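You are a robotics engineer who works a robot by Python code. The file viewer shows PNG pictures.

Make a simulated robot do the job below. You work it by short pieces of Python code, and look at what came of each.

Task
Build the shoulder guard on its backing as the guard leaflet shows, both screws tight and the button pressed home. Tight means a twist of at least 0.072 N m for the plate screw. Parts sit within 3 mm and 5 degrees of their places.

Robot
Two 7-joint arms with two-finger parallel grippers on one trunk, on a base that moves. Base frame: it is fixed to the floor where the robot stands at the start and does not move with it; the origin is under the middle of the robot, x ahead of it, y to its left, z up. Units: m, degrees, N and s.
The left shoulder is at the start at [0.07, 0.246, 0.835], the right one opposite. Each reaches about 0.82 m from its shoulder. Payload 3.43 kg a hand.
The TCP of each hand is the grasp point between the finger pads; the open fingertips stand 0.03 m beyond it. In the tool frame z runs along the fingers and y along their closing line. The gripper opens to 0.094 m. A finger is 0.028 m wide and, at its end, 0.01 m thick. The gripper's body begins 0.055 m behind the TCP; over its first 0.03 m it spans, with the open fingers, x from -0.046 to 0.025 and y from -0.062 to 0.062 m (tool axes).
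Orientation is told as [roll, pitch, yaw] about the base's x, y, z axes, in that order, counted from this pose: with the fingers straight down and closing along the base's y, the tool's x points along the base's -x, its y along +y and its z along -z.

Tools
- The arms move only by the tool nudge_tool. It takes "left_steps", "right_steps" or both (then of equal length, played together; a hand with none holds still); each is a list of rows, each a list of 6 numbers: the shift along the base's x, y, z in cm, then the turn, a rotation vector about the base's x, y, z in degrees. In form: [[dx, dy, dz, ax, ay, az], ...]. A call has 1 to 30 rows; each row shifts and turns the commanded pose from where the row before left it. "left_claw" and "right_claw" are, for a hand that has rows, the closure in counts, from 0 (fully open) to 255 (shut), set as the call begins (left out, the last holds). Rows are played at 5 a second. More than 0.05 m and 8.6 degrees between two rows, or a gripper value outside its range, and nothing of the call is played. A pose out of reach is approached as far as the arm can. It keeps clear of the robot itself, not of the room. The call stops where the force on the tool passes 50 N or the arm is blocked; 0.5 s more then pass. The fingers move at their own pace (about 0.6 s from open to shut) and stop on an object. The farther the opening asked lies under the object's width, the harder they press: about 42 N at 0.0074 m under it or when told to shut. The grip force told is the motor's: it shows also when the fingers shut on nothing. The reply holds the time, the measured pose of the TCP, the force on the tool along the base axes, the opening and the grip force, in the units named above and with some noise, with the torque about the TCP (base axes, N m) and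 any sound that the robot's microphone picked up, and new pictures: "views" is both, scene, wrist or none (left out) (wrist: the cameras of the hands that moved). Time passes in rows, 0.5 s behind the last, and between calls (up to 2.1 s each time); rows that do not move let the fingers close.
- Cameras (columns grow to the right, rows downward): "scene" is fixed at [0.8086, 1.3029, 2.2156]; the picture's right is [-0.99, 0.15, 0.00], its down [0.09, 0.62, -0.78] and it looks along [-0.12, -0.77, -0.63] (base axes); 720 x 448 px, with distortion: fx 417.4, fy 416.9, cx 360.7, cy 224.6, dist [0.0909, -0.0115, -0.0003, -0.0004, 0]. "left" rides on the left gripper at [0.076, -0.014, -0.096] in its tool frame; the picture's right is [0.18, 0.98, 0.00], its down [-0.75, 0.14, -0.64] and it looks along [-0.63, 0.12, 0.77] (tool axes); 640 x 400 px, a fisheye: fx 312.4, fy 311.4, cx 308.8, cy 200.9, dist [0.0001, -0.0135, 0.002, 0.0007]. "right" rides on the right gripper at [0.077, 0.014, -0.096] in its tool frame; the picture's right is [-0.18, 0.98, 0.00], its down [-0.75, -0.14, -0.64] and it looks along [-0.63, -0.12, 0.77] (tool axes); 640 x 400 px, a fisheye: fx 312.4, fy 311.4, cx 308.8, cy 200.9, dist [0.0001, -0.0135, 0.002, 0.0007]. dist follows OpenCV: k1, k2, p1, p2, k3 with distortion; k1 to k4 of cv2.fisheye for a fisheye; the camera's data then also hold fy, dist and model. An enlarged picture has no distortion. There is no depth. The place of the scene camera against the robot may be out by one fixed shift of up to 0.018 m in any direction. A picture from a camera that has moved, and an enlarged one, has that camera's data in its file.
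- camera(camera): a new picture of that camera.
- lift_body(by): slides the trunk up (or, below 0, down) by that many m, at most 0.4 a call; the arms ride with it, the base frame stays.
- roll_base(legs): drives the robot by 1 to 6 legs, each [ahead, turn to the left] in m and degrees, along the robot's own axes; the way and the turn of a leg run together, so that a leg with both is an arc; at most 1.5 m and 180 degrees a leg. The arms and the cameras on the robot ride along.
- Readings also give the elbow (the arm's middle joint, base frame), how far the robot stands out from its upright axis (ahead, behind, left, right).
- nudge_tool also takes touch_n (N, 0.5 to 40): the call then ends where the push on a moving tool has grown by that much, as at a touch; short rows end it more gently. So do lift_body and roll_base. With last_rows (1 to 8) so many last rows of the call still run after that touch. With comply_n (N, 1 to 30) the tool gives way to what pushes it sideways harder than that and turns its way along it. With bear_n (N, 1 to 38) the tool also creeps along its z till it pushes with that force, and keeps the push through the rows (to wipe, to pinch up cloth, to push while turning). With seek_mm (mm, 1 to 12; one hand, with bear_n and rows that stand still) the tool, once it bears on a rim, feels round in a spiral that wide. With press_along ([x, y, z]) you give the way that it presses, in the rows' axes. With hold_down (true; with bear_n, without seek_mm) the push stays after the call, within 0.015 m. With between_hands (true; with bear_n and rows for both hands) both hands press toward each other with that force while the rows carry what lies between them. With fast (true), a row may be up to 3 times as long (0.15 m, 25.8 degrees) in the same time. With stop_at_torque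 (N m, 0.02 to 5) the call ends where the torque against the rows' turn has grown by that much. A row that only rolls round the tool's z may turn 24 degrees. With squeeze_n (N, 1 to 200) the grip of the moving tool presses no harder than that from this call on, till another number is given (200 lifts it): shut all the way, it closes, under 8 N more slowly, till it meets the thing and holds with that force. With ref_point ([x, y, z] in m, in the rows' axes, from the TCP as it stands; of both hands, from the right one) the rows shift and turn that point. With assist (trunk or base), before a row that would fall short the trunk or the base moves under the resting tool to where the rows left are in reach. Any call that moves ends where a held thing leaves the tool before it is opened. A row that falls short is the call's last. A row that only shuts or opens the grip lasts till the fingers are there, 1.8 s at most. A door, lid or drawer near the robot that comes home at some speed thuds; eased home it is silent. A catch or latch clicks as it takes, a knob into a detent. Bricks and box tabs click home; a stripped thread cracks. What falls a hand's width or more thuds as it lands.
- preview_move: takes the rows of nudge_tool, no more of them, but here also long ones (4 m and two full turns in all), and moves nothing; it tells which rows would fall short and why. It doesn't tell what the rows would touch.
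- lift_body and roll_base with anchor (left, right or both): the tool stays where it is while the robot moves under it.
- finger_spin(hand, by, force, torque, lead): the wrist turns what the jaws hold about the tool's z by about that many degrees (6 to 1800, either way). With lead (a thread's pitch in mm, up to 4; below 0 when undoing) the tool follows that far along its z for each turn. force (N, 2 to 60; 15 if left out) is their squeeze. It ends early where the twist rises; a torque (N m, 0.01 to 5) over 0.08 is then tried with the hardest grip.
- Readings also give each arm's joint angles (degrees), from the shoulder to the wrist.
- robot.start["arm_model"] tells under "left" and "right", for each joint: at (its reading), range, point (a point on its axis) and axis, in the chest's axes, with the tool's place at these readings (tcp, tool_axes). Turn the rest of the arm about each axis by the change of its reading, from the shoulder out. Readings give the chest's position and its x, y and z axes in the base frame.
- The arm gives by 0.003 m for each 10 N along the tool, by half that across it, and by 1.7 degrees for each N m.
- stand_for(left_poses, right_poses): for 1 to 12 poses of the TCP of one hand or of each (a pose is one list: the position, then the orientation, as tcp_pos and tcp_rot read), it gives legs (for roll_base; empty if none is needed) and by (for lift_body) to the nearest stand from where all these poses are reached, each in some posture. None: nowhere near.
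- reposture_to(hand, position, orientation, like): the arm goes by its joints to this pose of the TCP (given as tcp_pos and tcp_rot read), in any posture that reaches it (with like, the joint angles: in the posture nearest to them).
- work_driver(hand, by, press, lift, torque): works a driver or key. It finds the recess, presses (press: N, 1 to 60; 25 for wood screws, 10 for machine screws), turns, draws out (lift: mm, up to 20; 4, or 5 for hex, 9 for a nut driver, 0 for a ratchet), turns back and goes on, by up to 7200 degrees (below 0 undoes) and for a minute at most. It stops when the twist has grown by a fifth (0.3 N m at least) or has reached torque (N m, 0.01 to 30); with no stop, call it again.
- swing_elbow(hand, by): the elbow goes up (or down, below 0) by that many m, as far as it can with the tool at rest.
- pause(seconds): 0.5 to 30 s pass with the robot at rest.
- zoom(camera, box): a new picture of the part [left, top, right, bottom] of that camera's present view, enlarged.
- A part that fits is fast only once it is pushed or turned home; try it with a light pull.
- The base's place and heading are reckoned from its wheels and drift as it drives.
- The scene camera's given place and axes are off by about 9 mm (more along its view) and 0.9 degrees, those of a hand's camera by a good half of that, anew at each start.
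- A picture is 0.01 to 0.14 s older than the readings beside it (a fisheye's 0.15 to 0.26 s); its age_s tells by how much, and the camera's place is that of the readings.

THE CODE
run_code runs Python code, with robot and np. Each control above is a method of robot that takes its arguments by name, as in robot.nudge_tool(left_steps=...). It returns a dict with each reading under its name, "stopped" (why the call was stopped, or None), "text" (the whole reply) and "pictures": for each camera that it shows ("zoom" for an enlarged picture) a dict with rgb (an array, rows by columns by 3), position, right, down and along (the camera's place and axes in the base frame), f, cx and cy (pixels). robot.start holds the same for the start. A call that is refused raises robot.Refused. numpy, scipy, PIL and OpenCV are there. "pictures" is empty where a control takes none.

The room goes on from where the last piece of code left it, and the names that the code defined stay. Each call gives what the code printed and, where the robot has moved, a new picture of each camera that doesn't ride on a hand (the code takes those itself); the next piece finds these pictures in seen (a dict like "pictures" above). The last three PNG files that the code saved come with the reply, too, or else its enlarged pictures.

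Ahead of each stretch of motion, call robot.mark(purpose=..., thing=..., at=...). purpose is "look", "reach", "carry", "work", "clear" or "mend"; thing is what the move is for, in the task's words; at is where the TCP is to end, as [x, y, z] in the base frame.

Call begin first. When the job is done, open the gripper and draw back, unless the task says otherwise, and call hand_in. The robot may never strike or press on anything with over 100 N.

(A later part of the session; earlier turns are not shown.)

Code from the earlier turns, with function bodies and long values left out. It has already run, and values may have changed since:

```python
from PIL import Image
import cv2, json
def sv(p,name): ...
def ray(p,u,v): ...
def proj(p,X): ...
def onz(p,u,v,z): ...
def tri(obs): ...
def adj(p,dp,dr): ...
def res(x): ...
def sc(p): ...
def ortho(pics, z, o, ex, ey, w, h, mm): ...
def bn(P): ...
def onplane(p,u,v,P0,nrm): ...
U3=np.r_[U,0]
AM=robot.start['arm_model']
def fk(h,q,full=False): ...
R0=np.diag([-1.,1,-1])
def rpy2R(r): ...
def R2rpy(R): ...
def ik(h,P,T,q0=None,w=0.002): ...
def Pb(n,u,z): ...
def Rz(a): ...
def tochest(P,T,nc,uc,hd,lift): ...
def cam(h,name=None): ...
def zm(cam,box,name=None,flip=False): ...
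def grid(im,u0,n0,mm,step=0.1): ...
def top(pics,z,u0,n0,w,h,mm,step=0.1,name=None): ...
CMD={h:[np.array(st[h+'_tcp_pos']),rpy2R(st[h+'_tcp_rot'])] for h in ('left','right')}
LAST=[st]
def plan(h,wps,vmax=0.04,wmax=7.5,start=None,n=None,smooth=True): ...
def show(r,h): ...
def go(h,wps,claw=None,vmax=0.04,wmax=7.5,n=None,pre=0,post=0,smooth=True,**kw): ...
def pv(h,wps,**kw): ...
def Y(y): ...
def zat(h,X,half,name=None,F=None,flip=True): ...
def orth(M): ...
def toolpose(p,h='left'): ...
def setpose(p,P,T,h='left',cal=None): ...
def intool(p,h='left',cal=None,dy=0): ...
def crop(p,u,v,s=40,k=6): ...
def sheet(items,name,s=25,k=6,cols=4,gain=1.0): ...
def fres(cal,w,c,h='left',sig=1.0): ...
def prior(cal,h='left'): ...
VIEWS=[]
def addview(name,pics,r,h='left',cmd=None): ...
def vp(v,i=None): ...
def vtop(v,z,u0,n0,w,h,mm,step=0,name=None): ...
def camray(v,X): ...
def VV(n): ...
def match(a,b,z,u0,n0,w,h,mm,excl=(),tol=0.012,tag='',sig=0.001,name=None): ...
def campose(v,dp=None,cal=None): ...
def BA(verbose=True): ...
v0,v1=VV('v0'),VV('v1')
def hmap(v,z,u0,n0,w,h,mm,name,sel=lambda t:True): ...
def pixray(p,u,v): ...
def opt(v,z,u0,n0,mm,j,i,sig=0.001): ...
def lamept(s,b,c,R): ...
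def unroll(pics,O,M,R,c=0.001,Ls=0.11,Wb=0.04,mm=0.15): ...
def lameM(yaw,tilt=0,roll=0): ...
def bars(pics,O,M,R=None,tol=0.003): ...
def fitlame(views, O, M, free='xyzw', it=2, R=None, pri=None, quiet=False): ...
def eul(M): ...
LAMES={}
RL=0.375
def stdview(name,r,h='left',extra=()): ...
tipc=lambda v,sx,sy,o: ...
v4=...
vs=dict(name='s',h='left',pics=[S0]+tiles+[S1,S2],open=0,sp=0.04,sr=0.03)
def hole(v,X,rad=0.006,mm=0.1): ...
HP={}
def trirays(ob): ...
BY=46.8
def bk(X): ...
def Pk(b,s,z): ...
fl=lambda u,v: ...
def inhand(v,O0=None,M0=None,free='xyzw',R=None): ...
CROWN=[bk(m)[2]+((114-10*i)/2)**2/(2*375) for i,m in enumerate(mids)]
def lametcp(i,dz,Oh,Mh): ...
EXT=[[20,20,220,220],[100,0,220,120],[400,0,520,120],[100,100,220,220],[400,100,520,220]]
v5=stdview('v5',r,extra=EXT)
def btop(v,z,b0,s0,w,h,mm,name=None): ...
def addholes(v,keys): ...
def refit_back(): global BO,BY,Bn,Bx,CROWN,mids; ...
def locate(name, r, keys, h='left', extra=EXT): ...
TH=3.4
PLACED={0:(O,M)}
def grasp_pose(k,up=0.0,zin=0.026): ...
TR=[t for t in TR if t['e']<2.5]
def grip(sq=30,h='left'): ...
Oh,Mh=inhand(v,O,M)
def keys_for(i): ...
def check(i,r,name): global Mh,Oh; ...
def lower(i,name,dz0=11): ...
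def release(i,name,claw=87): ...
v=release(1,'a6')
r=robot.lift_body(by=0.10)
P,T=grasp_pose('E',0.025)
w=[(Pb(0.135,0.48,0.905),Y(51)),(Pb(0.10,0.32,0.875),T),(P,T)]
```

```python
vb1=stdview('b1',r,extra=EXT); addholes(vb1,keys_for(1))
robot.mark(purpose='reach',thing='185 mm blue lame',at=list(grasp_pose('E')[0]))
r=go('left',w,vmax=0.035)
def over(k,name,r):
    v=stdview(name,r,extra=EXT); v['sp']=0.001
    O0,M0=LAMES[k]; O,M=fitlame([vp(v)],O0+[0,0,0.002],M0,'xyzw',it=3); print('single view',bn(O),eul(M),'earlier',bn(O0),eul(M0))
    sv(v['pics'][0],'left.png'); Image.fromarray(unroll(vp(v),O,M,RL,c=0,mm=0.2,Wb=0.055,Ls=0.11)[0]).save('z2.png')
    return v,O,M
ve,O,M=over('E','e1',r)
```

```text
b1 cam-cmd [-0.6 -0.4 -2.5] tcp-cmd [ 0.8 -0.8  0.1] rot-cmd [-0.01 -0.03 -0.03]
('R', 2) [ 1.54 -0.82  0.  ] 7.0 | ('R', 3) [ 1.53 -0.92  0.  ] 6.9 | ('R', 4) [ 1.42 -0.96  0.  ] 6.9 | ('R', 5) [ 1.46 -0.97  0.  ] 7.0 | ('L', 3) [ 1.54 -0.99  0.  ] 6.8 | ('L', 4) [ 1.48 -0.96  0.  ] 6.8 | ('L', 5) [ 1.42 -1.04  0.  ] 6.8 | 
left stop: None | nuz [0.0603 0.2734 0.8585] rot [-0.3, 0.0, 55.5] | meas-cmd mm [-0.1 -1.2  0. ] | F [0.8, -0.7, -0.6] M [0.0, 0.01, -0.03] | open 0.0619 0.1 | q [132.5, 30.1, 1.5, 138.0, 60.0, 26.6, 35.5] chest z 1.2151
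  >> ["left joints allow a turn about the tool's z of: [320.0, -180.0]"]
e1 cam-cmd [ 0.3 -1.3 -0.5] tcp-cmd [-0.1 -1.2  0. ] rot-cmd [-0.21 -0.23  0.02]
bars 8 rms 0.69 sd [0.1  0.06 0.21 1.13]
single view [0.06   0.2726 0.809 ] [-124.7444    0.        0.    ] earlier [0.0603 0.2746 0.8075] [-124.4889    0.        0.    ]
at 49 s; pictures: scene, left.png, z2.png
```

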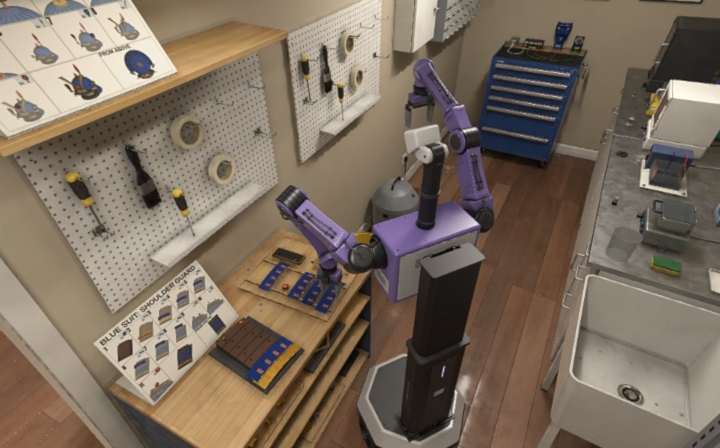

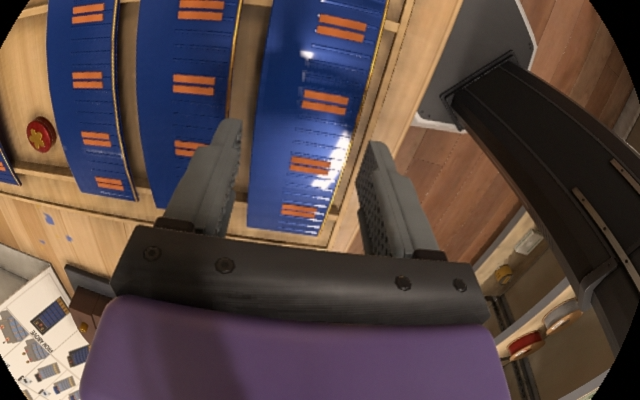

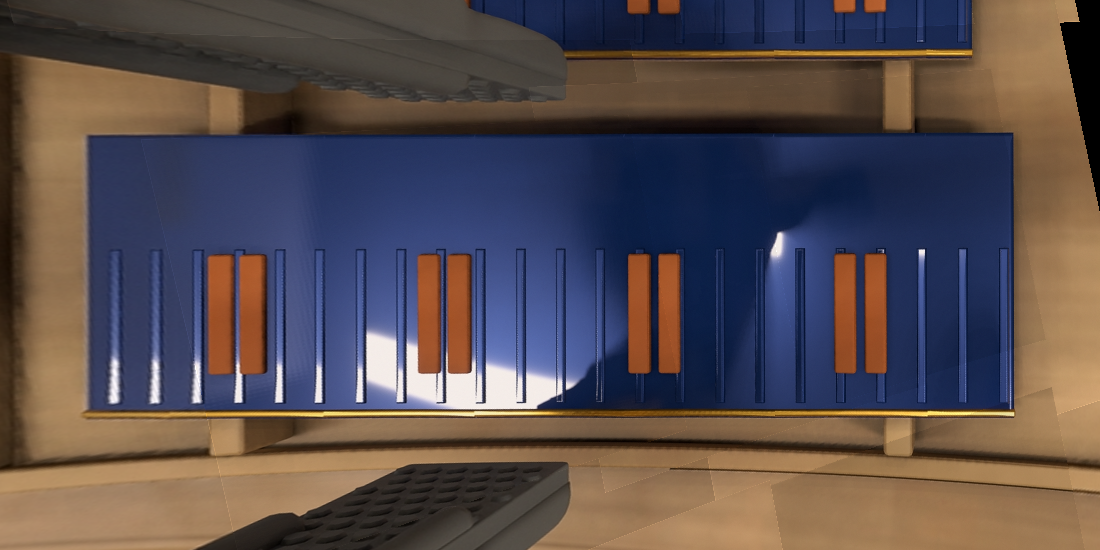

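```python
def take(v,O,M,name):
    CMD['left']=[v['P'].copy(),v['T'].copy()]
    r=go('left',[(O+[0,0,0.0258],Y(eul(M)[0]+180))],vmax=0.02)
    u=stdview(name,r); VIEWS.pop()
    Oi,Mi=inhand(u,u['T'].T@(O-u['P']),u['T'].T@M); print('before grip',Oi*1000,eul(R0@Mi)); sv(u['pics'][4],'z2.png')
    assert 0.0235<Oi[2]<0.0268 and abs(Oi[1])<0.0025
    r=grip(); u=stdview(name+'g',r); VIEWS.pop(); Oi,Mi=inhand(u,Oi,Mi); print('gripped',Oi*1000,eul(R0@Mi))
    assert 0.054<r['left_opening']<0.057
    return Oi,Mi
Oh,Mh=take(ve,O,M,'e2')
P0,T0=CMD['left']; P,T=lametcp(2,14,Oh,Mh)
w=[(P0+[0,0,0.03],T0),(Pb(0.12,0.36,0.885),T0),(Pb(0.15,0.56,0.895),T),(P+[0,0,0.018],T),(P,T)]
t=pv('left',w); print(t); assert 'every row' in t
robot.mark(purpose='carry',thing='185 mm blue lame to the third row',at=list(lametcp(2,4,Oh,Mh)[0]))
r=go('left',w,vmax=0.03)
v=check(2,r,'e4'); sv(v['pics'][0],'left.png')
```

```text
left stop: None | nuz [0.0602 0.2737 0.8348] rot [0.1, 0.0, 55.1] | meas-cmd mm [ 0.2  1.1 -0. ] | F [-0.3, 0.7, -0.2] M [0.01, 0.0, 0.0] | open 0.0619 0.0 | q [126.8, 32.0, 3.3, 135.1, 54.4, 27.9, 38.1] chest z 1.2151
  >> ["left joints allow a turn about the tool's z of: [290.0, -170.0]"]
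e2 cam-cmd [ 0.2 -0.2 -0.1] tcp-cmd [ 0.2  1.1 -0. ] rot-cmd [-0.01  0.18 -0.15]
bars 8 rms 0.87 sd [0.11 0.05 0.2  1.04]
before grip [-0.5537 -1.3329 26.5644] [-179.752     0.1387    0.1113]
left stop: None | nuz [0.0602 0.2744 0.8367] rot [0.1, 0.2, 55.2] | meas-cmd mm [0.1 1.8 1.9] | F [0.5, -0.6, -0.2] M [-0.05, -0.04, 0.0] | open 0.0558 25.1 | q [126.8, 32.2, 3.1, 135.3, 54.0, 28.1, 38.3] chest z 1.2151
  >> ["left joints allow a turn about the tool's z of: [290.0, -170.0]"]
e2g cam-cmd [0.5 3.1 1.2] tcp-cmd [0.1 1.8 1.9] rot-cmd [-0.04  0.15 -0.04]
bars 8 rms 1.0 sd [0.11 0.06 0.21 1.05]
gripped [-0.3266 -0.265  26.5987] [-179.9969    0.1382    0.1119]
every row is in reach
left stop: None | nuz [0.1416 0.6383 0.8661] rot [0.3, -0.3, 47.1] | meas-cmd mm [1.2 0.9 2.7] | F [-0.1, 0.6, 0.2] M [0.01, 0.03, 0.05] | open 0.0558 25.1 | q [170.3, 51.6, -73.4, 111.1, 161.7, 19.8, -131.0] chest z 1.2118
  >> ["left joints allow a turn about the tool's z of: [40.0, -300.0]"]
e4 cam-cmd [ 1.9  1.1 -0.3] tcp-cmd [1.2 0.9 2.7] rot-cmd [ 0.38 -0.18  0.26]
5 holes; corr [-0.36 -0.21 -0.24 -0.03  0.11 -0.66] rms 0.19 actual-cmd (bk) [1.33 0.8  0.97]
bars 8 rms 0.96 sd [0.11 0.06 0.21 1.16]
in hand [-0.4752 -0.1669 26.6022] | lame off its place [ 1.1684  1.129  14.9709] [ 0.1369 -0.1346  0.3969] tip over next step 11.638688410145893
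at 56 s; pictures: scene, z2.png, left.png
```

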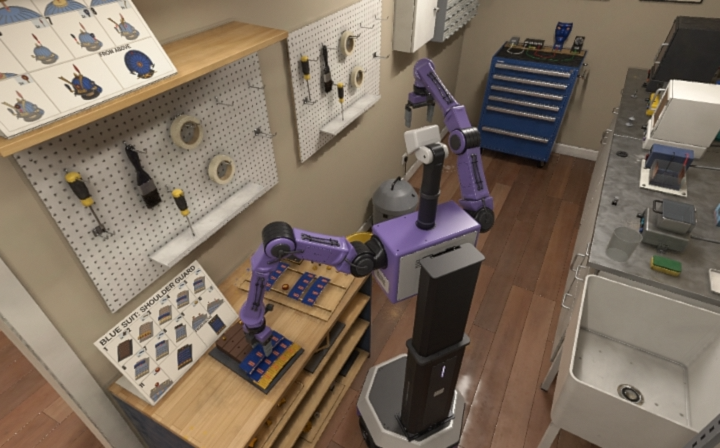

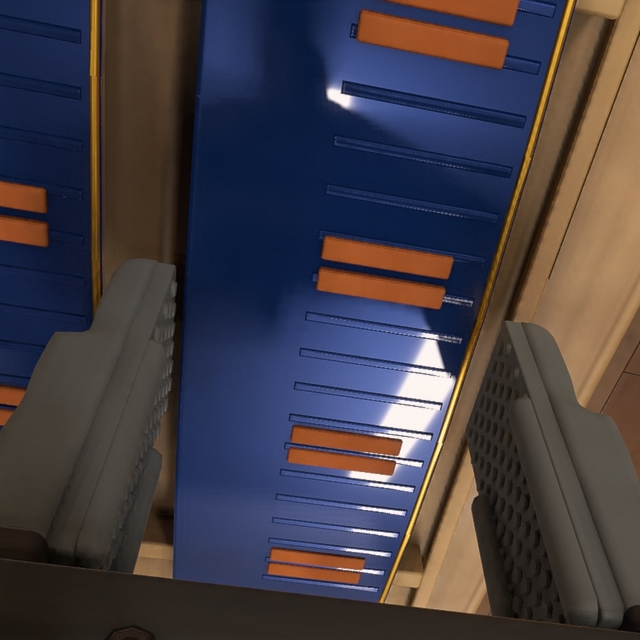

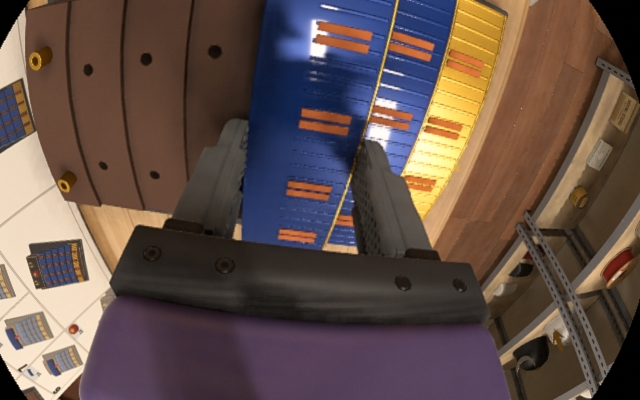

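```python
P,T=lametcp(2,2,Oh,Mh)
print(pv('left',[lametcp(2,11,Oh,Mh),(P,T)],n=9,smooth=False))
Pg,Tg=grasp_pose('B',0.025)
wB=[(P+[0,0,0.035],T),(Pb(0.19,0.56,0.895),Y(50)),(Pb(0.32,0.33,0.875),Tg),(Pg,Tg)]
print(pv('left',[(P,T)]+wB+[grasp_pose('B')]))
v=lower(2,'e5'); sv(v['pics'][4],'z0.png')
```

```text
every row is in reach
left hand would fall short: row 2 (row 2: joint 1, 5 at its end (1 is at the shoulder); short by 0.01 m and 1.0 degrees; another posture of the arm reaches the last pose; with assist the robot looks for a place from which the rows are in reach)
left stop: stopped in row 6 (left hand): the force on the tool changed by as much as was asked; the commanded pose now lies on the row's line, as far along as the tool got | nuz [0.1409 0.6377 0.8584] rot [0.4, 0.1, 46.7] | meas-cmd mm [0.5 0.5 7.5] | F [0.6, -1.8, -1.0] M [-0.04, -0.04, 0.03] | open 0.0558 25.0 | q [170.4, 52.9, -73.5, 110.5, 161.7, 19.6, -131.6] chest z 1.2117
  >> ["left joints allow a turn about the tool's z of: [30.0, -300.0]", "stopped in row 6 (left hand): the force on the tool changed by as much as was asked; the commanded pose now lies on the row's line, as far along as the tool got"]
e5 cam-cmd [-0.3 -0.8  5.3] tcp-cmd [0.5 0.5 7.5] rot-cmd [ 0.12  0.28 -0.2 ]
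5 holes; corr [-0.07  0.56 -0.95  0.16  0.24 -0.34] rms 0.26 actual-cmd (bk) [-0.34  0.21  5.47]
bars 8 rms 0.82 sd [0.11 0.06 0.2  1.05]
in hand [-0.4649 -0.1445 26.5565] | lame off its place [-0.4985  0.1448  7.01  ] [-0.2016 -0.3007 -0.1109] tip over next step 3.5550958289358503
at 57 s; pictures: scene, z0.png
```

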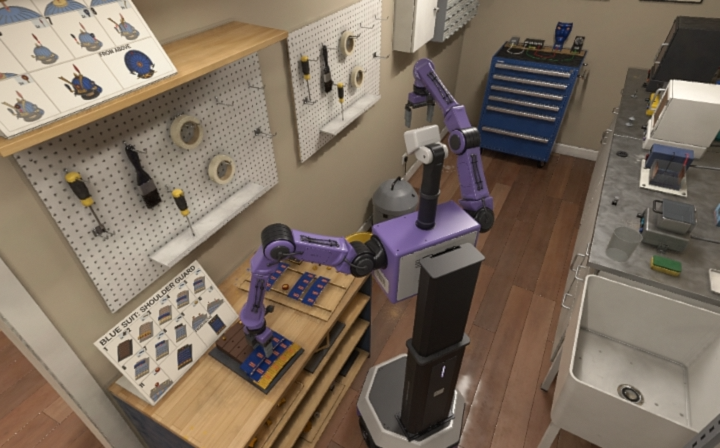

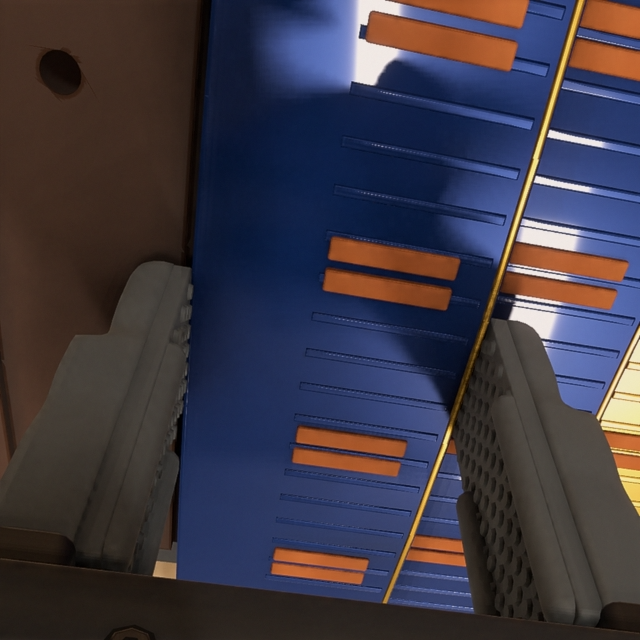

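```python
def lametcp(i,dz,Oh,Mh):
    Md=lameM(BY-180); Od=Pk(36*i-16.3,-0.5,CROWN[i]+TH+dz); T=Md@Mh.T; return Od-T@Oh,T
rows=plan('left',[lametcp(2,7,Oh,Mh)],n=1,smooth=False); P,T=lametcp(2,1.5,Oh,Mh)
rows+=plan('left',[(P,T)],n=6,smooth=False,start=lametcp(2,7,Oh,Mh))
r=robot.nudge_tool(left_steps=rows,touch_n=3.5); LAST.append(r); CMD['left']=[P,T]; show(r,'left')
v=check(2,r,'e6'); sv(v['pics'][4],'z0.png')
```

```text
left stop: stopped in row 7 (left hand): the force on the tool changed by as much as was asked; the commanded pose now lies on the row's line, as far along as the tool got | nuz [0.1406 0.6366 0.8536] rot [-0.2, 0.1, 46.6] | meas-cmd mm [ 0.5 -0.2  2.8] | F [2.6, -0.7, 0.9] M [-0.07, -0.08, -0.01] | open 0.0558 25.5 | q [170.7, 53.7, -73.8, 110.6, 161.8, 18.0, -131.1] chest z 1.2117
  >> ["left joints allow a turn about the tool's z of: [40.0, -300.0]", "stopped in row 7 (left hand): the force on the tool changed by as much as was asked; the commanded pose now lies on the row's line, as far along as the tool got"]
e6 cam-cmd [ 0.9 -0.6  2. ] tcp-cmd [ 0.5 -0.2  2.8] rot-cmd [-0.26 -0.28 -0.2 ]
5 holes; corr [-0.65  1.34 -0.83  0.16  0.13 -0.2 ] rms 0.21 actual-cmd (bk) [-0.64  0.24  1.55]
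bars 8 rms 0.77 sd [0.11 0.05 0.2  1.  ]
in hand [-0.4724 -0.1594 26.6054] | lame off its place [-0.7559 -0.251   2.9984] [-0.2171  0.3701  0.0077] tip over next step -0.08264545828496939
at 60 s; pictures: scene, z0.png
```

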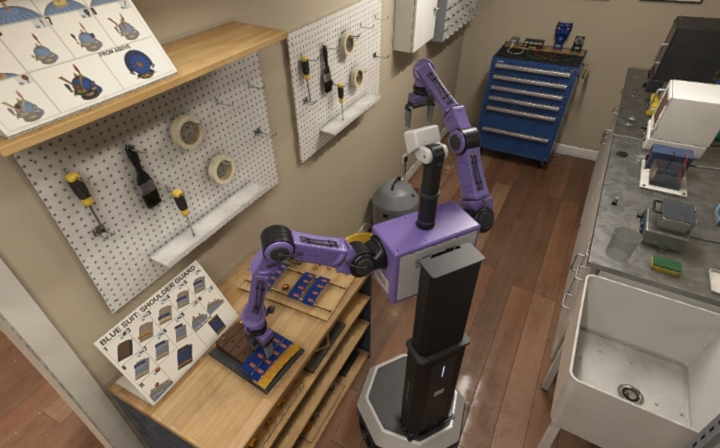

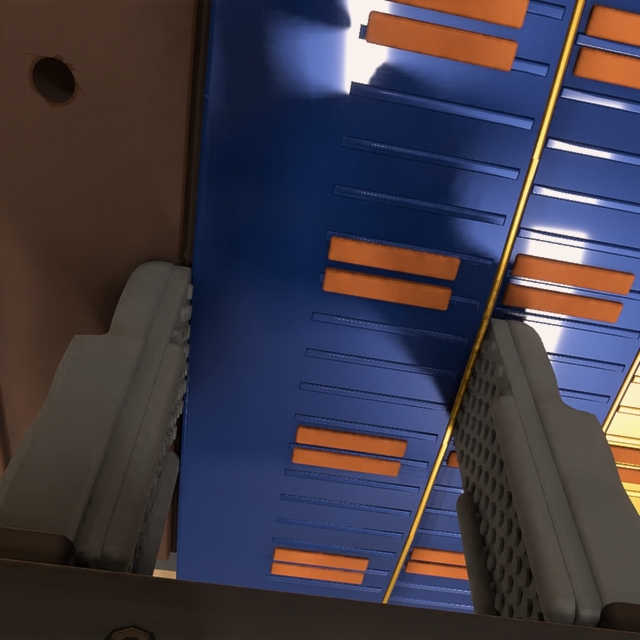

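```python
def lametcp(i,dz,Oh,Mh):
    Md=lameM(BY-180); Od=Pk(36*i-16.1,-0.4,CROWN[i]+TH+dz); T=Md@Mh.T; return Od-T@Oh,T
v=release(2,'e7')
P,T=CMD['left']; Pg,Tg=grasp_pose('B',0.025)
for w in ([(P+[0,0,0.03],T)], [(P+[0,0,0.02]-U3*0.01,T),(Pb(0.17,0.55,0.895),Y(52)),(Pb(0.30,0.33,0.875),Tg),(Pg,Tg)]):
    print(pv('left',w,vmax=0.03))
print(LAST[-1]['left_joint angles'],bn(LAST[-1]['left_elbow']))
```

```text
left stop: None | nuz [0.1386 0.6385 0.853 ] rot [0.2, 0.3, 46.6] | meas-cmd mm [-0.9  1.4  0.3] | F [0.3, -0.4, -0.2] M [-0.06, -0.02, -0.01] | open 0.0619 0.2 | q [170.8, 53.8, -74.0, 110.2, 162.0, 18.8, -132.0] chest z 1.2118
  >> ["left joints allow a turn about the tool's z of: [30.0, -300.0]"]
e7 cam-cmd [-0.8  0.8  0.3] tcp-cmd [-0.9  1.4  0.3] rot-cmd [ 0.12  0.46 -0.03]
5 holes; corr [-0.58 -0.08 -0.26 -0.1  -0.05 -0.63] rms 0.27 actual-cmd (bk) [-1.34  0.54  0.06]
bars 8 rms 0.81 sd [0.1  0.06 0.19 1.17]
seated off [-0.5465 -0.2529  0.1433] [-0.1584  0.      0.    ]
left hand would fall short: row 2 (row 2: joint 1, 5 at its end (1 is at the shoulder); short by 0.012 m and 1.0 degrees; another posture of the arm reaches the last pose; with assist the robot looks for a place from which the rows are in reach)
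every row is in reach
[170.8, 53.8, -74.0, 110.2, 162.0, 18.8, -132.0] [0.0373 0.5749 1.3593]
at 61 s; pictures: scene, z0.png, z1.png
```

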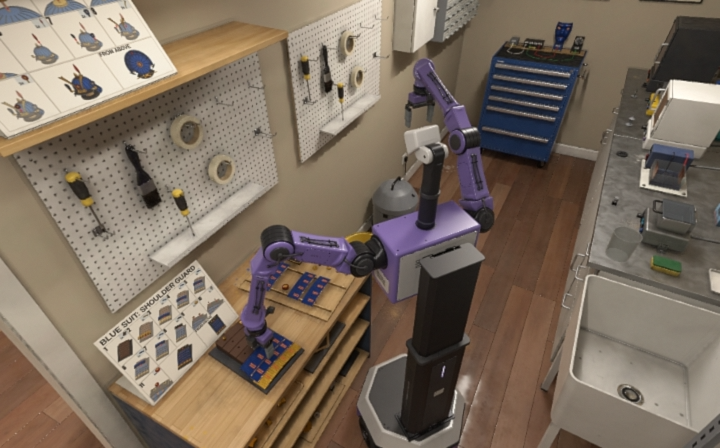

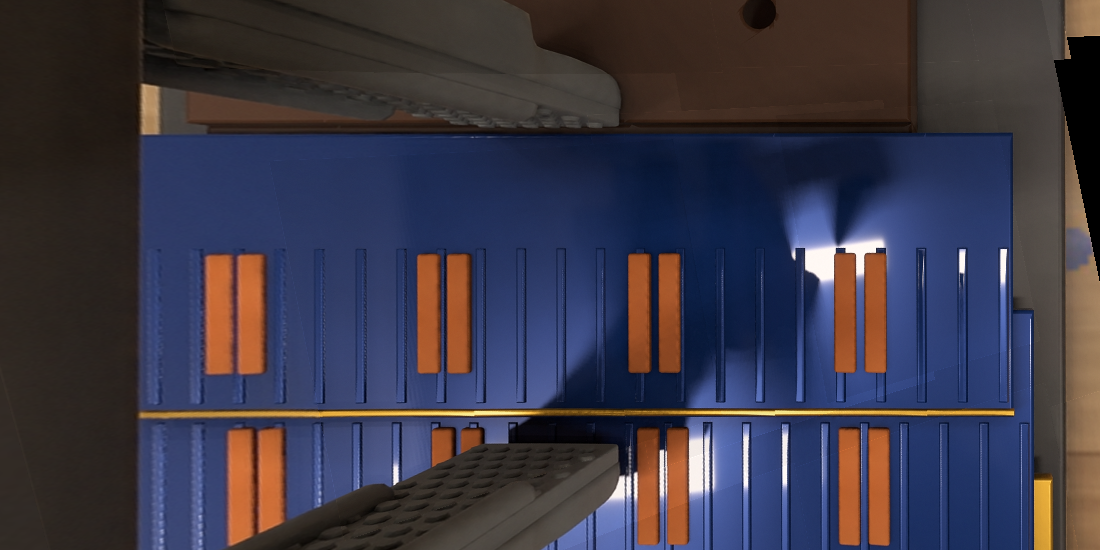

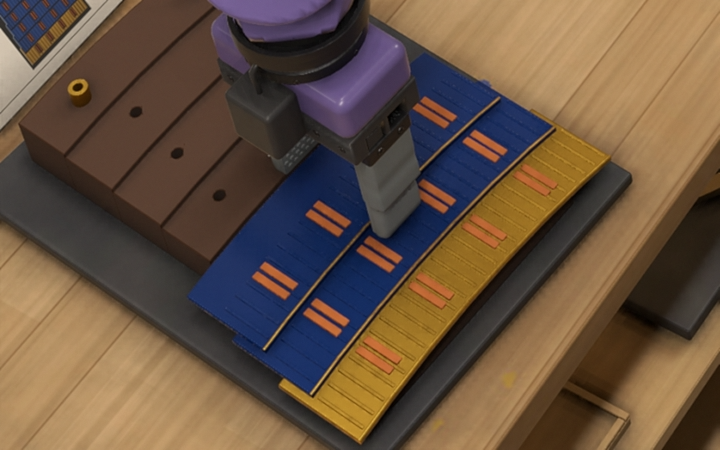

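```python
def chest(r=None):
    r=r or LAST[-1]; return np.array(r['chest position']),orth(np.array(r['chest axes']).T)
CH=[np.mean([x['chest position'][:2] for x in LAST],0), Rz(np.mean([x['robot x, y, heading'][2] for x in LAST]))]
def w2c(P,T,zc=None):
    zc=zc or LAST[-1]['chest position'][2]; c=np.r_[CH[0],zc]; return CH[1].T@(P-c),CH[1].T@T
def c2w(P,T=np.eye(3),zc=None):
    zc=zc or LAST[-1]['chest position'][2]; return CH[1]@P+np.r_[CH[0],zc],CH[1]@T
def margin(h,q): rg=np.array(AM[h]['range']); return np.minimum(q-rg[:,0],rg[:,1]-q).min()
def sols(h,P,T,zc=None,n=40,seed=0):
    rng=np.random.default_rng(seed); rg=np.array(AM[h]['range']); out=[]; p,t=w2c(P,T,zc)
    for _ in range(n):
        q0=rng.uniform(rg[:,0]+5,rg[:,1]-5); q0[0]=rng.uniform(60,165); q0[1]=rng.uniform(-10,80); q0[2]=rng.uniform(-100,60)
        q,e=ik(h,p,t,q0,w=0.0005)
        if e<0.5: out.append((margin(h,q),q,bn(c2w(fk(h,q,True)[2][3],zc=zc)[0])))
    return sorted(out,key=lambda x:-x[0])
q=np.array(LAST[-1]['left_joint angles']); print(bn(c2w(*fk('left',q))[0]),bn(CMD['left'][0]))
for nme,(P,T) in dict(B=grasp_pose('B'),row3=lametcp(3,3,Oh,Mh),D=grasp_pose('D'),row5=lametcp(5,3,Oh,Mh)).items():
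    S=sols('left',P,T); print(nme)
    for sg in (-1,1):
        for m,qq,el in [s for s in S if np.sign(s[1][5])==sg and s[2][2]>1.1][:3]: print('  ',round(m),qq.round(0),el.round(2))
```

```text
[0.1395 0.637  0.8532] [0.1382 0.6377 0.8527]
B
   50 [112.  28.  -4.  75.  -1. -41. 122.] [0.14 0.35 1.28]
   49 [112.  26.  -7.  75.   5. -40. 119.] [0.14 0.34 1.28]
   47 [112.  24.  -8.  75.   9. -40. 116.] [0.14 0.34 1.28]
   69 [100.  56.  40.  75.  93.  61. -57.] [0.14 0.47 1.22]
   69 [ 98.  57.  44.  75.  90.  63. -57.] [0.14 0.47 1.21]
   62 [105.  52.  30.  75. 102.  56. -57.] [0.15 0.45 1.24]
row3
   39 [129.  41. -57. 105.  68. -36.  12.] [0.12 0.46 1.33]
   39 [120.  37. -57. 105.  80. -43.   9.] [0.14 0.43 1.31]
   39 [110.  31. -58. 105.  94. -53.   8.] [0.15 0.39 1.28]
   23 [ 72. 124.  69. 105.  75.  63. -98.] [-0.09  0.68  1.24]
   20 [  84.  127.   65.  105.   66.   71. -100.] [-0.11  0.68  1.22]
   19 [  91.   21.  -62.  105. -104.   74.  153.] [0.15 0.34 1.2 ]
D
   20 [127.  13.  -8. 124. -31.  -2. 146.] [0.1  0.3  1.36]
   20 [127.  12.  -8. 124.  -8.  -2. 124.] [0.1  0.29 1.36]
   20 [127.  12.  -8. 124.  -7.  -2. 123.] [0.1  0.29 1.36]
   20 [116.  69.  24. 124.  57.  60. -11.] [0.11 0.54 1.24]
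   20 [123.  61.  15. 124.  63.  51.  -6.] [0.12 0.51 1.27]
   20 [124.  59.  13. 124.  64.  49.  -5.] [0.13 0.5  1.28]
row5
   52 [118.  37. -53.  92.  69. -47.  28.] [0.14 0.42 1.3 ]
   52 [115.  35. -54.  92.  74. -49.  27.] [0.14 0.41 1.29]
   40 [ 81.  18. -69.  92. 124. -85.  33.] [0.14 0.33 1.16]
   36 [  51.  111.   87.   92.   90.   59. -100.] [-0.01  0.65  1.26]
   29 [ 100.  118.   59.   92.   62.   81. -106.] [-0.06  0.67  1.18]
   29 [ 100.  118.   59.   92.   61.   81. -106.] [-0.06  0.67  1.18]
at 61 s; pictures: none, as the robot has not moved
```

```python
def simj(h,q0,q1,n=11):
    for t in np.linspace(0,1,n):
        q=q0+(q1-q0)*t; p,T,pts=fk(h,q,True); P,Tw=c2w(p,T); print(round(t,1),bn(P).round(3),R2rpy(Tw).round(0),'wrist',bn(c2w(pts[5])[0]).round(2),'elbow',bn(c2w(pts[3])[0]).round(2))
q=np.array(LAST[-1]['left_joint angles'])
P1=Pb(0.15,0.58,0.905); q1,e=ik('left',*w2c(P1,Y(48)),q); print(q1.round(0),e)
Pg,Tg=grasp_pose('B',0.06)
for q2s in ([118,20,-25,78,35,-45,100],[110,15,-45,78,70,-60,80]):
    q2,e=ik('left',*w2c(Pg,Tg),q2s); print(q2.round(0),e); simj('left',q1,q2)
```

```text
[ 167.   41.  -66.  121.  163.   20. -123.] 4.8742990018017634e-05
[119.  12. -22.  81.  34. -46. 103.] 1.3795245936469082e-05
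0.0 [0.15  0.58  0.905] [-0.  0. 48.] wrist [0.15 0.58 1.1 ] elbow [0.04 0.52 1.41]
0.1 [0.205 0.607 0.925] [ -7. -10.  52.] wrist [0.18 0.58 1.11] elbow [0.05 0.5  1.41]
0.2 [0.264 0.613 0.95 ] [-17. -15.  55.] wrist [0.21 0.57 1.12] elbow [0.06 0.48 1.41]
0.3 [0.321 0.595 0.972] [-27. -15.  56.] wrist [0.24 0.55 1.14] elbow [0.07 0.46 1.41]
0.4 [0.369 0.557 0.988] [-33. -11.  55.] wrist [0.27 0.52 1.14] elbow [0.08 0.43 1.41]
0.5 [0.401 0.505 0.993] [-36.  -5.  52.] wrist [0.29 0.49 1.15] elbow [0.09 0.41 1.4 ]
0.6 [0.417 0.447 0.986] [-34.   2.  49.] wrist [0.31 0.46 1.14] elbow [0.09 0.38 1.39]
0.7 [0.415 0.391 0.969] [-27.   7.  47.] wrist [0.33 0.42 1.14] elbow [0.1  0.36 1.38]
0.8 [0.399 0.344 0.946] [-18.   9.  48.] wrist [0.34 0.38 1.12] elbow [0.11 0.34 1.36]
0.9 [0.375 0.309 0.919] [-8.  7. 52.] wrist [0.35 0.33 1.11] elbow [0.11 0.31 1.34]
1.0 [0.349 0.287 0.893] [ 0.  0. 56.] wrist [0.35 0.29 1.08] elbow [0.11 0.29 1.32]
[112.   1. -35.  81.  62. -54.  92.] 0.0031464303527472875
0.0 [0.15  0.58  0.905] [-0.  0. 48.] wrist [0.15 0.58 1.1 ] elbow [0.04 0.52 1.41]
0.1 [0.203 0.62  0.931] [ -8. -11.  53.] wrist [0.18 0.58 1.12] elbow [0.05 0.5  1.41]
0.2 [0.262 0.636 0.964] [-19. -17.  58.] wrist [0.21 0.58 1.14] elbow [0.06 0.47 1.42]
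0.3 [0.32  0.626 0.995] [-30. -18.  61.] wrist [0.23 0.56 1.15] elbow [0.07 0.44 1.41]
0.4 [0.371 0.593 1.017] [-37. -15.  60.] wrist [0.26 0.54 1.16] elbow [0.08 0.41 1.41]
0.5 [0.41  0.542 1.026] [-40.  -9.  56.] wrist [0.29 0.51 1.17] elbow [0.08 0.38 1.4 ]
0.6 [0.431 0.481 1.019] [-39.  -3.  52.] wrist [0.31 0.47 1.17] elbow [0.09 0.35 1.39]
0.7 [0.433 0.418 0.998] [-33.   3.  49.] wrist [0.33 0.43 1.16] elbow [0.1  0.32 1.37]
0.8 [0.418 0.362 0.966] [-23.   6.  49.] wrist [0.34 0.39 1.14] elbow [0.1  0.29 1.35]
0.9 [0.387 0.317 0.93 ] [-11.   6.  52.] wrist [0.35 0.34 1.12] elbow [0.1  0.26 1.33]
1.0 [0.349 0.287 0.893] [-0.  0. 56.] wrist [0.35 0.29 1.08] elbow [0.1  0.24 1.3 ]
at 61 s; pictures: none, as the robot has not moved
```

```python
P,T=CMD['left']
w=[(P+[0,0,0.012]-U3*0.004,T),(P+[0,0,0.025]-U3*0.03,T),(Pb(0.16,0.43,0.895),Y(53))]
t=pv('left',w,vmax=0.03); print(t); assert 'every row' in t
robot.mark(purpose='reach',thing='178 mm blue lame',at=list(grasp_pose('B')[0]))
r=go('left',w,vmax=0.03)
q1=np.array(r['left_joint angles'])
Pg,Tg=grasp_pose('B',0.05)
for q2s in ([118,20,-25,78,35,-45,100],[112,28,-4,78,0,-41,122]):
    q2,e=ik('left',*w2c(Pg,Tg),q2s); print(q2.round(0),e); simj('left',q1,q2,9)
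```

```text
every row is in reach
left stop: None | nuz [0.1592 0.4303 0.8965] rot [0.0, 0.1, 53.2] | meas-cmd mm [-0.8  0.3  1.5] | F [-0.1, -0.3, 0.1] M [0.04, 0.03, 0.0] | open 0.0622 0.0 | q [152.9, 32.6, -36.7, 129.4, 142.8, 13.1, -69.8] chest z 1.2115
  >> ["left joints allow a turn about the tool's z of: [130.0, -260.0]"]
[117.  12. -22.  81.  34. -46. 103.] 1.2749761824127512e-05
0.0 [0.159 0.428 0.897] [-0.  0. 53.] wrist [0.16 0.43 1.09] elbow [0.07 0.45 1.41]
0.1 [0.225 0.436 0.902] [-11.  -2.  55.] wrist [0.19 0.43 1.09] elbow [0.08 0.43 1.41]
0.2 [0.282 0.424 0.912] [-19.   0.  56.] wrist [0.22 0.42 1.09] elbow [0.09 0.41 1.4 ]
0.4 [0.325 0.399 0.92 ] [-24.   5.  54.] wrist [0.25 0.41 1.09] elbow [0.09 0.39 1.39]
0.5 [0.352 0.366 0.922] [-24.   9.  52.] wrist [0.28 0.4  1.09] elbow [0.1  0.37 1.38]
0.6 [0.363 0.333 0.918] [-20.  12.  51.] wrist [0.3  0.37 1.09] elbow [0.11 0.35 1.37]
0.8 [0.362 0.307 0.908] [-13.  12.  51.] wrist [0.32 0.35 1.09] elbow [0.11 0.33 1.35]
0.9 [0.355 0.292 0.895] [-6.  8. 53.] wrist [0.34 0.32 1.08] elbow [0.11 0.31 1.33]
1.0 [0.349 0.287 0.883] [ 0.  0. 56.] wrist [0.35 0.29 1.07] elbow [0.12 0.29 1.32]
[121.  27.  -7.  81.  -0. -44. 123.] 1.3091040632713566e-05
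0.0 [0.159 0.428 0.897] [-0.  0. 53.] wrist [0.16 0.43 1.09] elbow [0.07 0.45 1.41]
0.1 [0.225 0.419 0.899] [-11.   0.  53.] wrist [0.19 0.42 1.09] elbow [0.08 0.44 1.4 ]
0.2 [0.278 0.392 0.905] [-18.   4.  52.] wrist [0.22 0.41 1.08] elbow [0.09 0.42 1.39]
0.4 [0.314 0.355 0.91 ] [-22.  11.  50.] wrist [0.25 0.39 1.08] elbow [0.1  0.41 1.38]
0.5 [0.332 0.318 0.911] [-20.  16.  48.] wrist [0.27 0.37 1.08] elbow [0.11 0.4  1.37]
0.6 [0.337 0.289 0.907] [-15.  19.  47.] wrist [0.29 0.35 1.08] elbow [0.11 0.39 1.36]
0.8 [0.336 0.274 0.899] [-8. 17. 49.] wrist [0.31 0.33 1.08] elbow [0.12 0.38 1.35]
0.9 [0.337 0.274 0.89 ] [-2. 11. 52.] wrist [0.33 0.31 1.08] elbow [0.13 0.37 1.33]
1.0 [0.349 0.287 0.883] [ 0.  0. 56.] wrist [0.35 0.29 1.07] elbow [0.13 0.36 1.32]
at 64 s; pictures: scene
```

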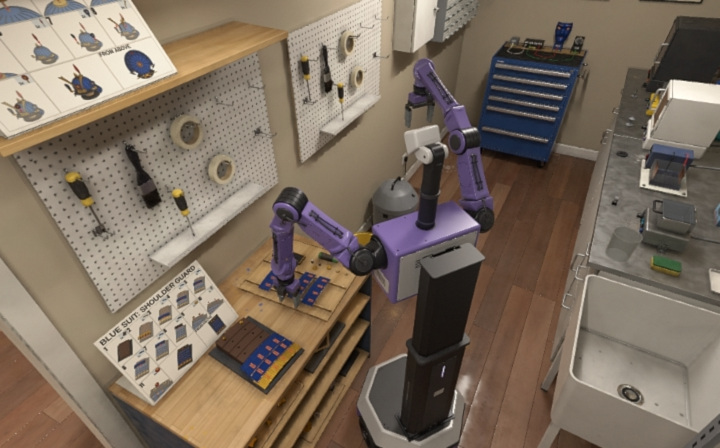

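```python
Pg,Tg=grasp_pose('B',0.045)
r=robot.reposture_to(hand='left',position=[float(x) for x in Pg],orientation=[float(x) for x in R2rpy(Tg)],like=[117,12,-22,81,34,-46,103]); LAST.append(r)
CMD['left']=[Pg,Tg]; show(r,'left')
vB,O,M=over('B','b2',r)
```

```text
left stop: None | nuz [0.3481 0.286  0.8773] rot [0.0, 0.2, 55.8] | meas-cmd mm [-0.4 -1.2 -1.1] | F [0.4, 0.2, 0.3] M [-0.01, -0.03, 0.03] | open 0.0622 0.1 | q [116.2, 12.3, -21.8, 80.0, 35.0, -45.0, 102.3] chest z 1.2118
b2 cam-cmd [ 0.7 -0.1 -0.3] tcp-cmd [-0.4 -1.2 -1.1] rot-cmd [-0.16  0.06  0.13]
bars 8 rms 0.63 sd [0.12 0.06 0.28 1.27]
single view [0.3487 0.2859 0.8095] [-124.6769    0.        0.    ] earlier [0.3485 0.2872 0.8074] [-124.3403    0.        0.    ]
at 68 s; pictures: scene, left.png, z2.png
```

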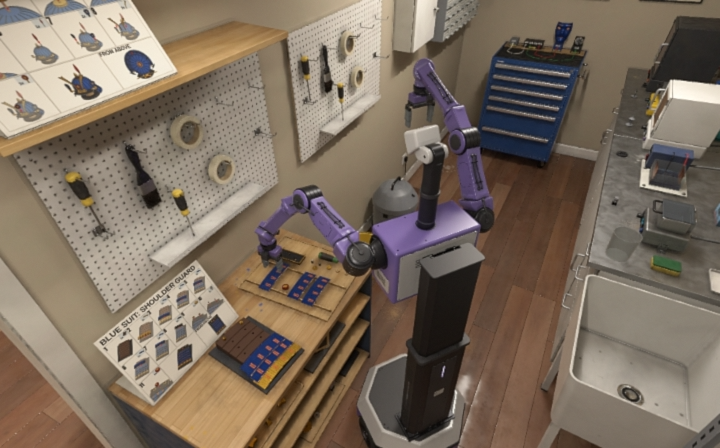

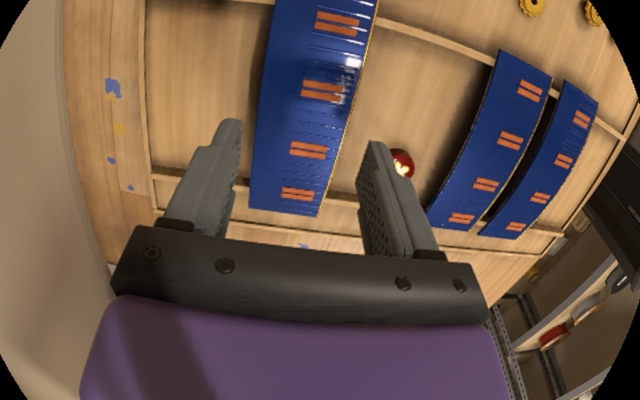

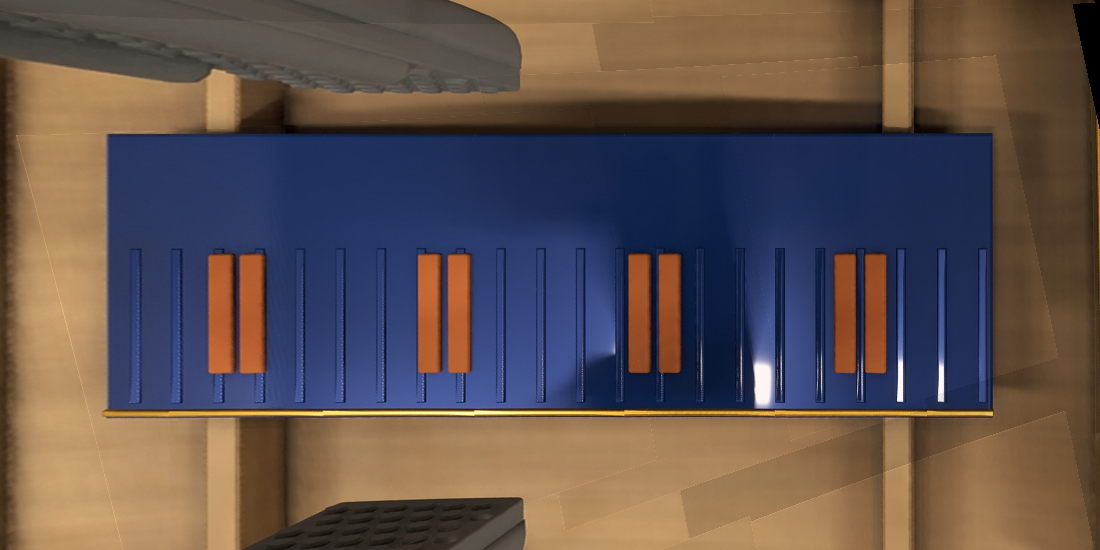

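```python
vB['pics']+=[zat('left',Pb(0.37,0.16,0.805),0.09)]
Oh,Mh=take(vB,O-[0,0,0.0005],M,'b3')
P0,T0=CMD['left']; P,T=lametcp(3,14,Oh,Mh)
w=[(P0+[0,0,0.03],T0),(Pb(0.29,0.36,0.895),T0),(Pb(0.195,0.56,0.898),T),(P+[0,0,0.018],T),(P,T)]
t=pv('left',w); print(t); assert 'every row' in t
robot.mark(purpose='carry',thing='178 mm blue lame to the fourth row',at=list(lametcp(3,4,Oh,Mh)[0]))
r=go('left',w,vmax=0.032)
v=check(3,r,'b4'); sv(v['pics'][0],'left.png'); vb4=v
def ctop(v,X,half,mm,name=None):
    b,s,z=bk(X); k=int(half/mm); return btop(v,z,b+k*mm,s+k*mm,2*k+1,2*k+1,mm,name)
Image.fromarray(np.vstack([np.hstack([ctop(x,Pk(210.1,s,840.3),10,0.08) for x in (v4,vb1,v,vs)]) for s in (43,-43)])).save('z0.png')
```

```text
left stop: None | nuz [0.3457 0.2875 0.8349] rot [-0.1, 0.1, 55.2] | meas-cmd mm [-3.   1.6  0.1] | F [-0.4, 0.2, 1.2] M [0.01, 0.0, -0.03] | open 0.0622 0.2 | q [109.4, 13.7, -19.6, 75.8, 35.2, -41.9, 100.7] chest z 1.2118
  >> ["left joints allow a turn about the tool's z of: [330.0, -80.0]"]
b3 cam-cmd [-0.6  0.3 -1.6] tcp-cmd [-3.   1.6  0.1] rot-cmd [-0.08  0.   -0.05]
bars 8 rms 0.85 sd [0.1  0.05 0.2  1.03]
before grip [ 0.3197 -1.2568 26.3306] [-179.9703   -0.0461    0.0699]
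left stop: None | nuz [0.3458 0.2873 0.835 ] rot [-0.1, 0.1, 55.4] | meas-cmd mm [-2.8  1.4  0.2] | F [-0.2, 0.6, -0.5] M [0.0, 0.0, 0.02] | open 0.056 28.5 | q [109.3, 13.7, -19.6, 75.7, 35.2, -42.0, 100.9] chest z 1.2118
  >> ["left joints allow a turn about the tool's z of: [330.0, -80.0]"]
b3g cam-cmd [-0.4  0.1 -1.5] tcp-cmd [-2.8  1.4  0.2] rot-cmd [-0.05 -0.04  0.09]
bars 8 rms 1.02 sd [0.11 0.06 0.2  1.3 ]
gripped [ 0.0564 -0.1399 24.6504] [179.9332  -0.0462   0.0698]
every row is in reach
left stop: None | nuz [0.1761 0.6335 0.8622] rot [0.3, -0.1, 46.7] | meas-cmd mm [ 0.1  0.  -2.4] | F [-0.3, -0.1, -1.1] M [0.0, 0.03, 0.01] | open 0.056 28.3 | q [154.9, 50.3, -63.2, 105.3, 16.1, -23.7, 44.1] chest z 1.2118
  >> ["left joints allow a turn about the tool's z of: [240.0, -160.0]"]
b4 cam-cmd [ 0.9 -0.3 -3.5] tcp-cmd [ 0.1  0.  -2.4] rot-cmd [ 0.33  0.09 -0.13]
3 holes; corr [ 0.46  0.89  1.73 -0.07 -0.2   0.29] rms 0.09 actual-cmd (bk) [ 0.23  0.89 -1.19]
bars 8 rms 0.82 sd [0.1  0.06 0.19 1.07]
in hand [-0.0597 -0.0986 24.7638] | lame off its place [-0.03    0.683  12.6937] [-0.1608 -0.2839  0.1814] tip over next step 7.541727781813779
at 74 s; pictures: scene, z2.png, left.png, z0.png
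```

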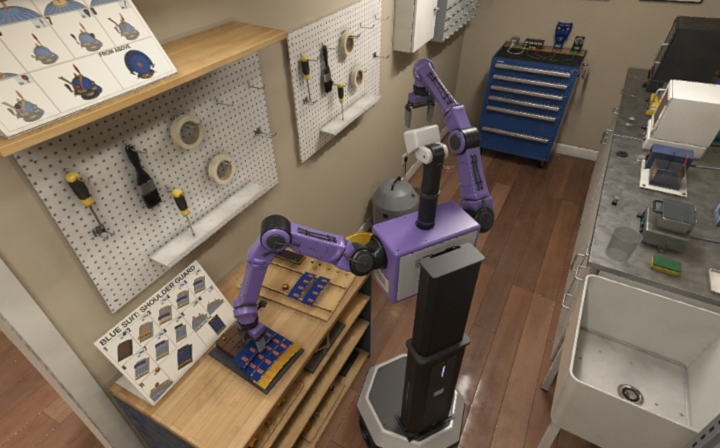

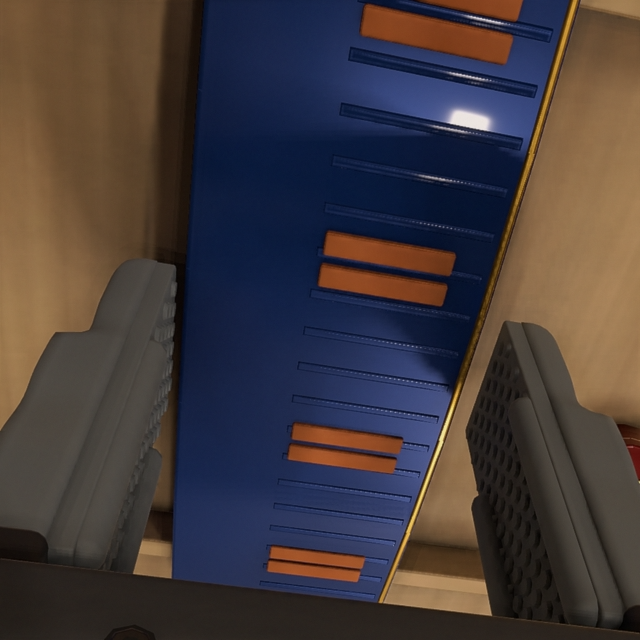

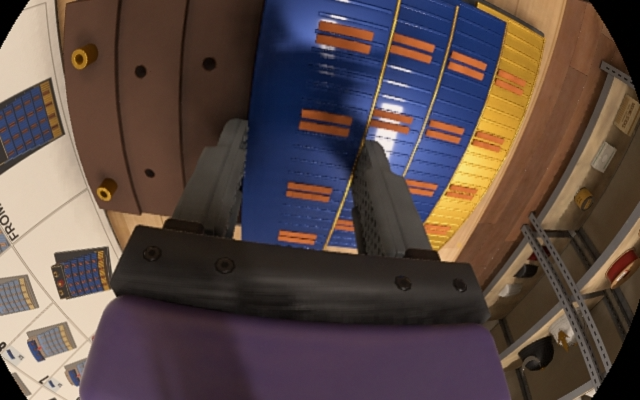

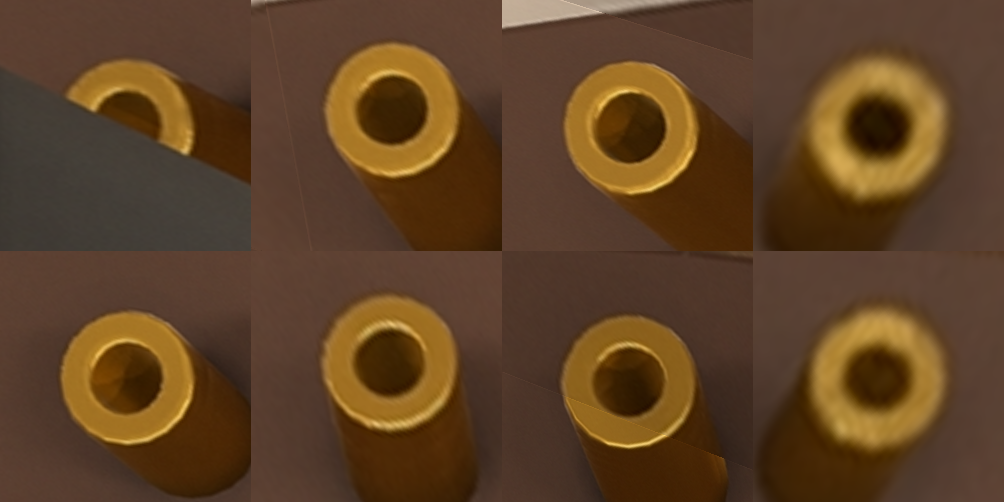

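```python
def ringfit(im,ro,ri,mm):
    g=cv2.GaussianBlur(im.astype(np.float32),(0,0),1.2); g=g[...,1]; k=int(ro/mm*1.25); yy,xx=np.mgrid[-k:k+1,-k:k+1]; rr=np.hypot(xx,yy)*mm
    t=((rr<ro)&(rr>ri)).astype(np.float32); t=cv2.GaussianBlur(t,(0,0),1.5)
    c=cv2.matchTemplate(np.minimum(g,np.percentile(g,88)),t,cv2.TM_CCOEFF_NORMED); y,x=np.unravel_index(c.argmax(),c.shape)
    return x+k,y+k,c[y,x]
_hole=hole
def hole(v,X,rad=0.006,mm=0.1):
    if X[2]<0.835: return _hole(v,X,rad,mm)
    im=ctop(v,X,10,0.08)
    if (im.sum(2)==0).mean()>0.02: return None
    x,y,c=ringfit(im,5.3,2.85,0.08); b,s,z=bk(X)
    if c<0.8: return None
    return Pk(b+(125-y)*0.08,s+(125-x)*0.08,z),c*10
for sd,s in (('L',42.8),('R',-42.8)):
    HP[sd,6]=dict(obs=[],X=Pk(210.1,s,840.3),tag='boss')
    for x in (v4,vb1,vs,v0,v5):
        o=hole(x,HP[sd,6]['X'])
        if o: HP[sd,6]['obs'].append((x['name'],camray(x,o[0])[0],0.0006)); print(sd,x['name'],bk(o[0]).round(2),o[1].round(1))
    TR.append(HP[sd,6])
VIEWS.append(vb4); addholes(vb4,[('R',4),('R',5),('L',5),('L',6),('R',6)])
VIEWS[:]=[x for x in VIEWS if any(o[0]==x['name'] for t in TR for o in t['obs'])]
BA(False); refit_back(); print([bk(HP[k,6]['X']).round(2) for k in 'LR'])
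def keys_for(i): return [('R',j) for j in range(i+1,7)]+[('L',j) for j in range(min(i+2,6),7)]
Ow,Mw=vb4['P']+vb4['T']@Oh,vb4['T']@Mh; print(bk(Ow)-[36*3-16,0,CROWN[3]+TH]); CMD['left']=[vb4['P'].copy(),vb4['T'].copy()]
v=lower(3,'b5',10); sv(v['pics'][4],'z0.png')
```

```text
L b1 [211.3   41.68 840.3 ] 9.5
L s [209.94  43.04 840.3 ] 8.9
L v0 [210.18  42.88 840.3 ] 9.5
R v4 [209.94 -43.2  840.3 ] 9.6
R b1 [211.14 -44.08 840.3 ] 9.3
R s [209.94 -42.96 840.3 ] 9.2
R v0 [210.18 -43.12 840.3 ] 9.7
('R', 4) [0.01 0.02 0.  ] 7.0 | ('R', 5) [-0.02 -0.01  0.  ] 7.0 | ('L', 5) [-0.   -0.03  0.  ] 6.7 | ('L', 6) [-0.24 -0.08  0.  ] 9.5 | ('R', 6) [-0.48 -0.32  0.  ] 9.5 | 
cal L [  5.11   0.56 -10.75 -10.93  -0.44  -0.86] +- [0.41 0.16 0.6  0.84 0.96 0.83] 
cal R [-14.05   4.82  12.92  -1.8   -5.49   4.66] FW [27.2438  0.7304] bench [ 0.7781 -0.0003  0.0001] 0.0009 tracks 928 med e 0.13 bad 0
BY 46.77663975279081 [0.0853 0.6432 0.    ] [812.4 815.7 819.  822.2 825.2 828.3] [array([  0.,  57., 808.]), array([ -0. , -57. , 808.1]), array([180.,  32., 827.]), array([179.9, -32. , 827. ])]
[array([210.02,  42.9 , 839.61]), array([210.03, -42.9 , 839.39])]
[ 0.0761  0.6957 12.5243]
left stop: stopped in row 9 (left hand): the force on the tool changed by as much as was asked; the commanded pose now lies on the row's line, as far along as the tool got | nuz [0.1756 0.633  0.8562] rot [-0.3, 0.0, 46.7] | meas-cmd mm [-0.8  0.1  4.4] | F [0.6, 0.1, 0.5] M [-0.03, 0.02, -0.01] | open 0.056 28.7 | q [154.9, 51.4, -62.9, 105.0, 15.9, -22.5, 43.4] chest z 1.2118
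  >> ["left joints allow a turn about the tool's z of: [240.0, -160.0]", "stopped in row 9 (left hand): the force on the tool changed by as much as was asked; the commanded pose now lies on the row's line, as far along as the tool got"]
b5 cam-cmd [-0.4  0.4  3.7] tcp-cmd [-0.8  0.1  4.4] rot-cmd [-0.14 -0.24 -0.1 ]
5 holes; corr [ 0.69 -0.13 -0.74  0.16  0.09  0.17] rms 0.12 actual-cmd (bk) [-0.03  0.6   3.28]
bars 8 rms 0.74 sd [0.11 0.05 0.2  0.97]
in hand [-0.1486 -0.0936 24.9101] | lame off its place [-0.0189  0.3108  4.6376] [-0.0939  0.2612  0.0605] tip over next step -0.10244233590033236
at 77 s; pictures: scene, z0.png
```

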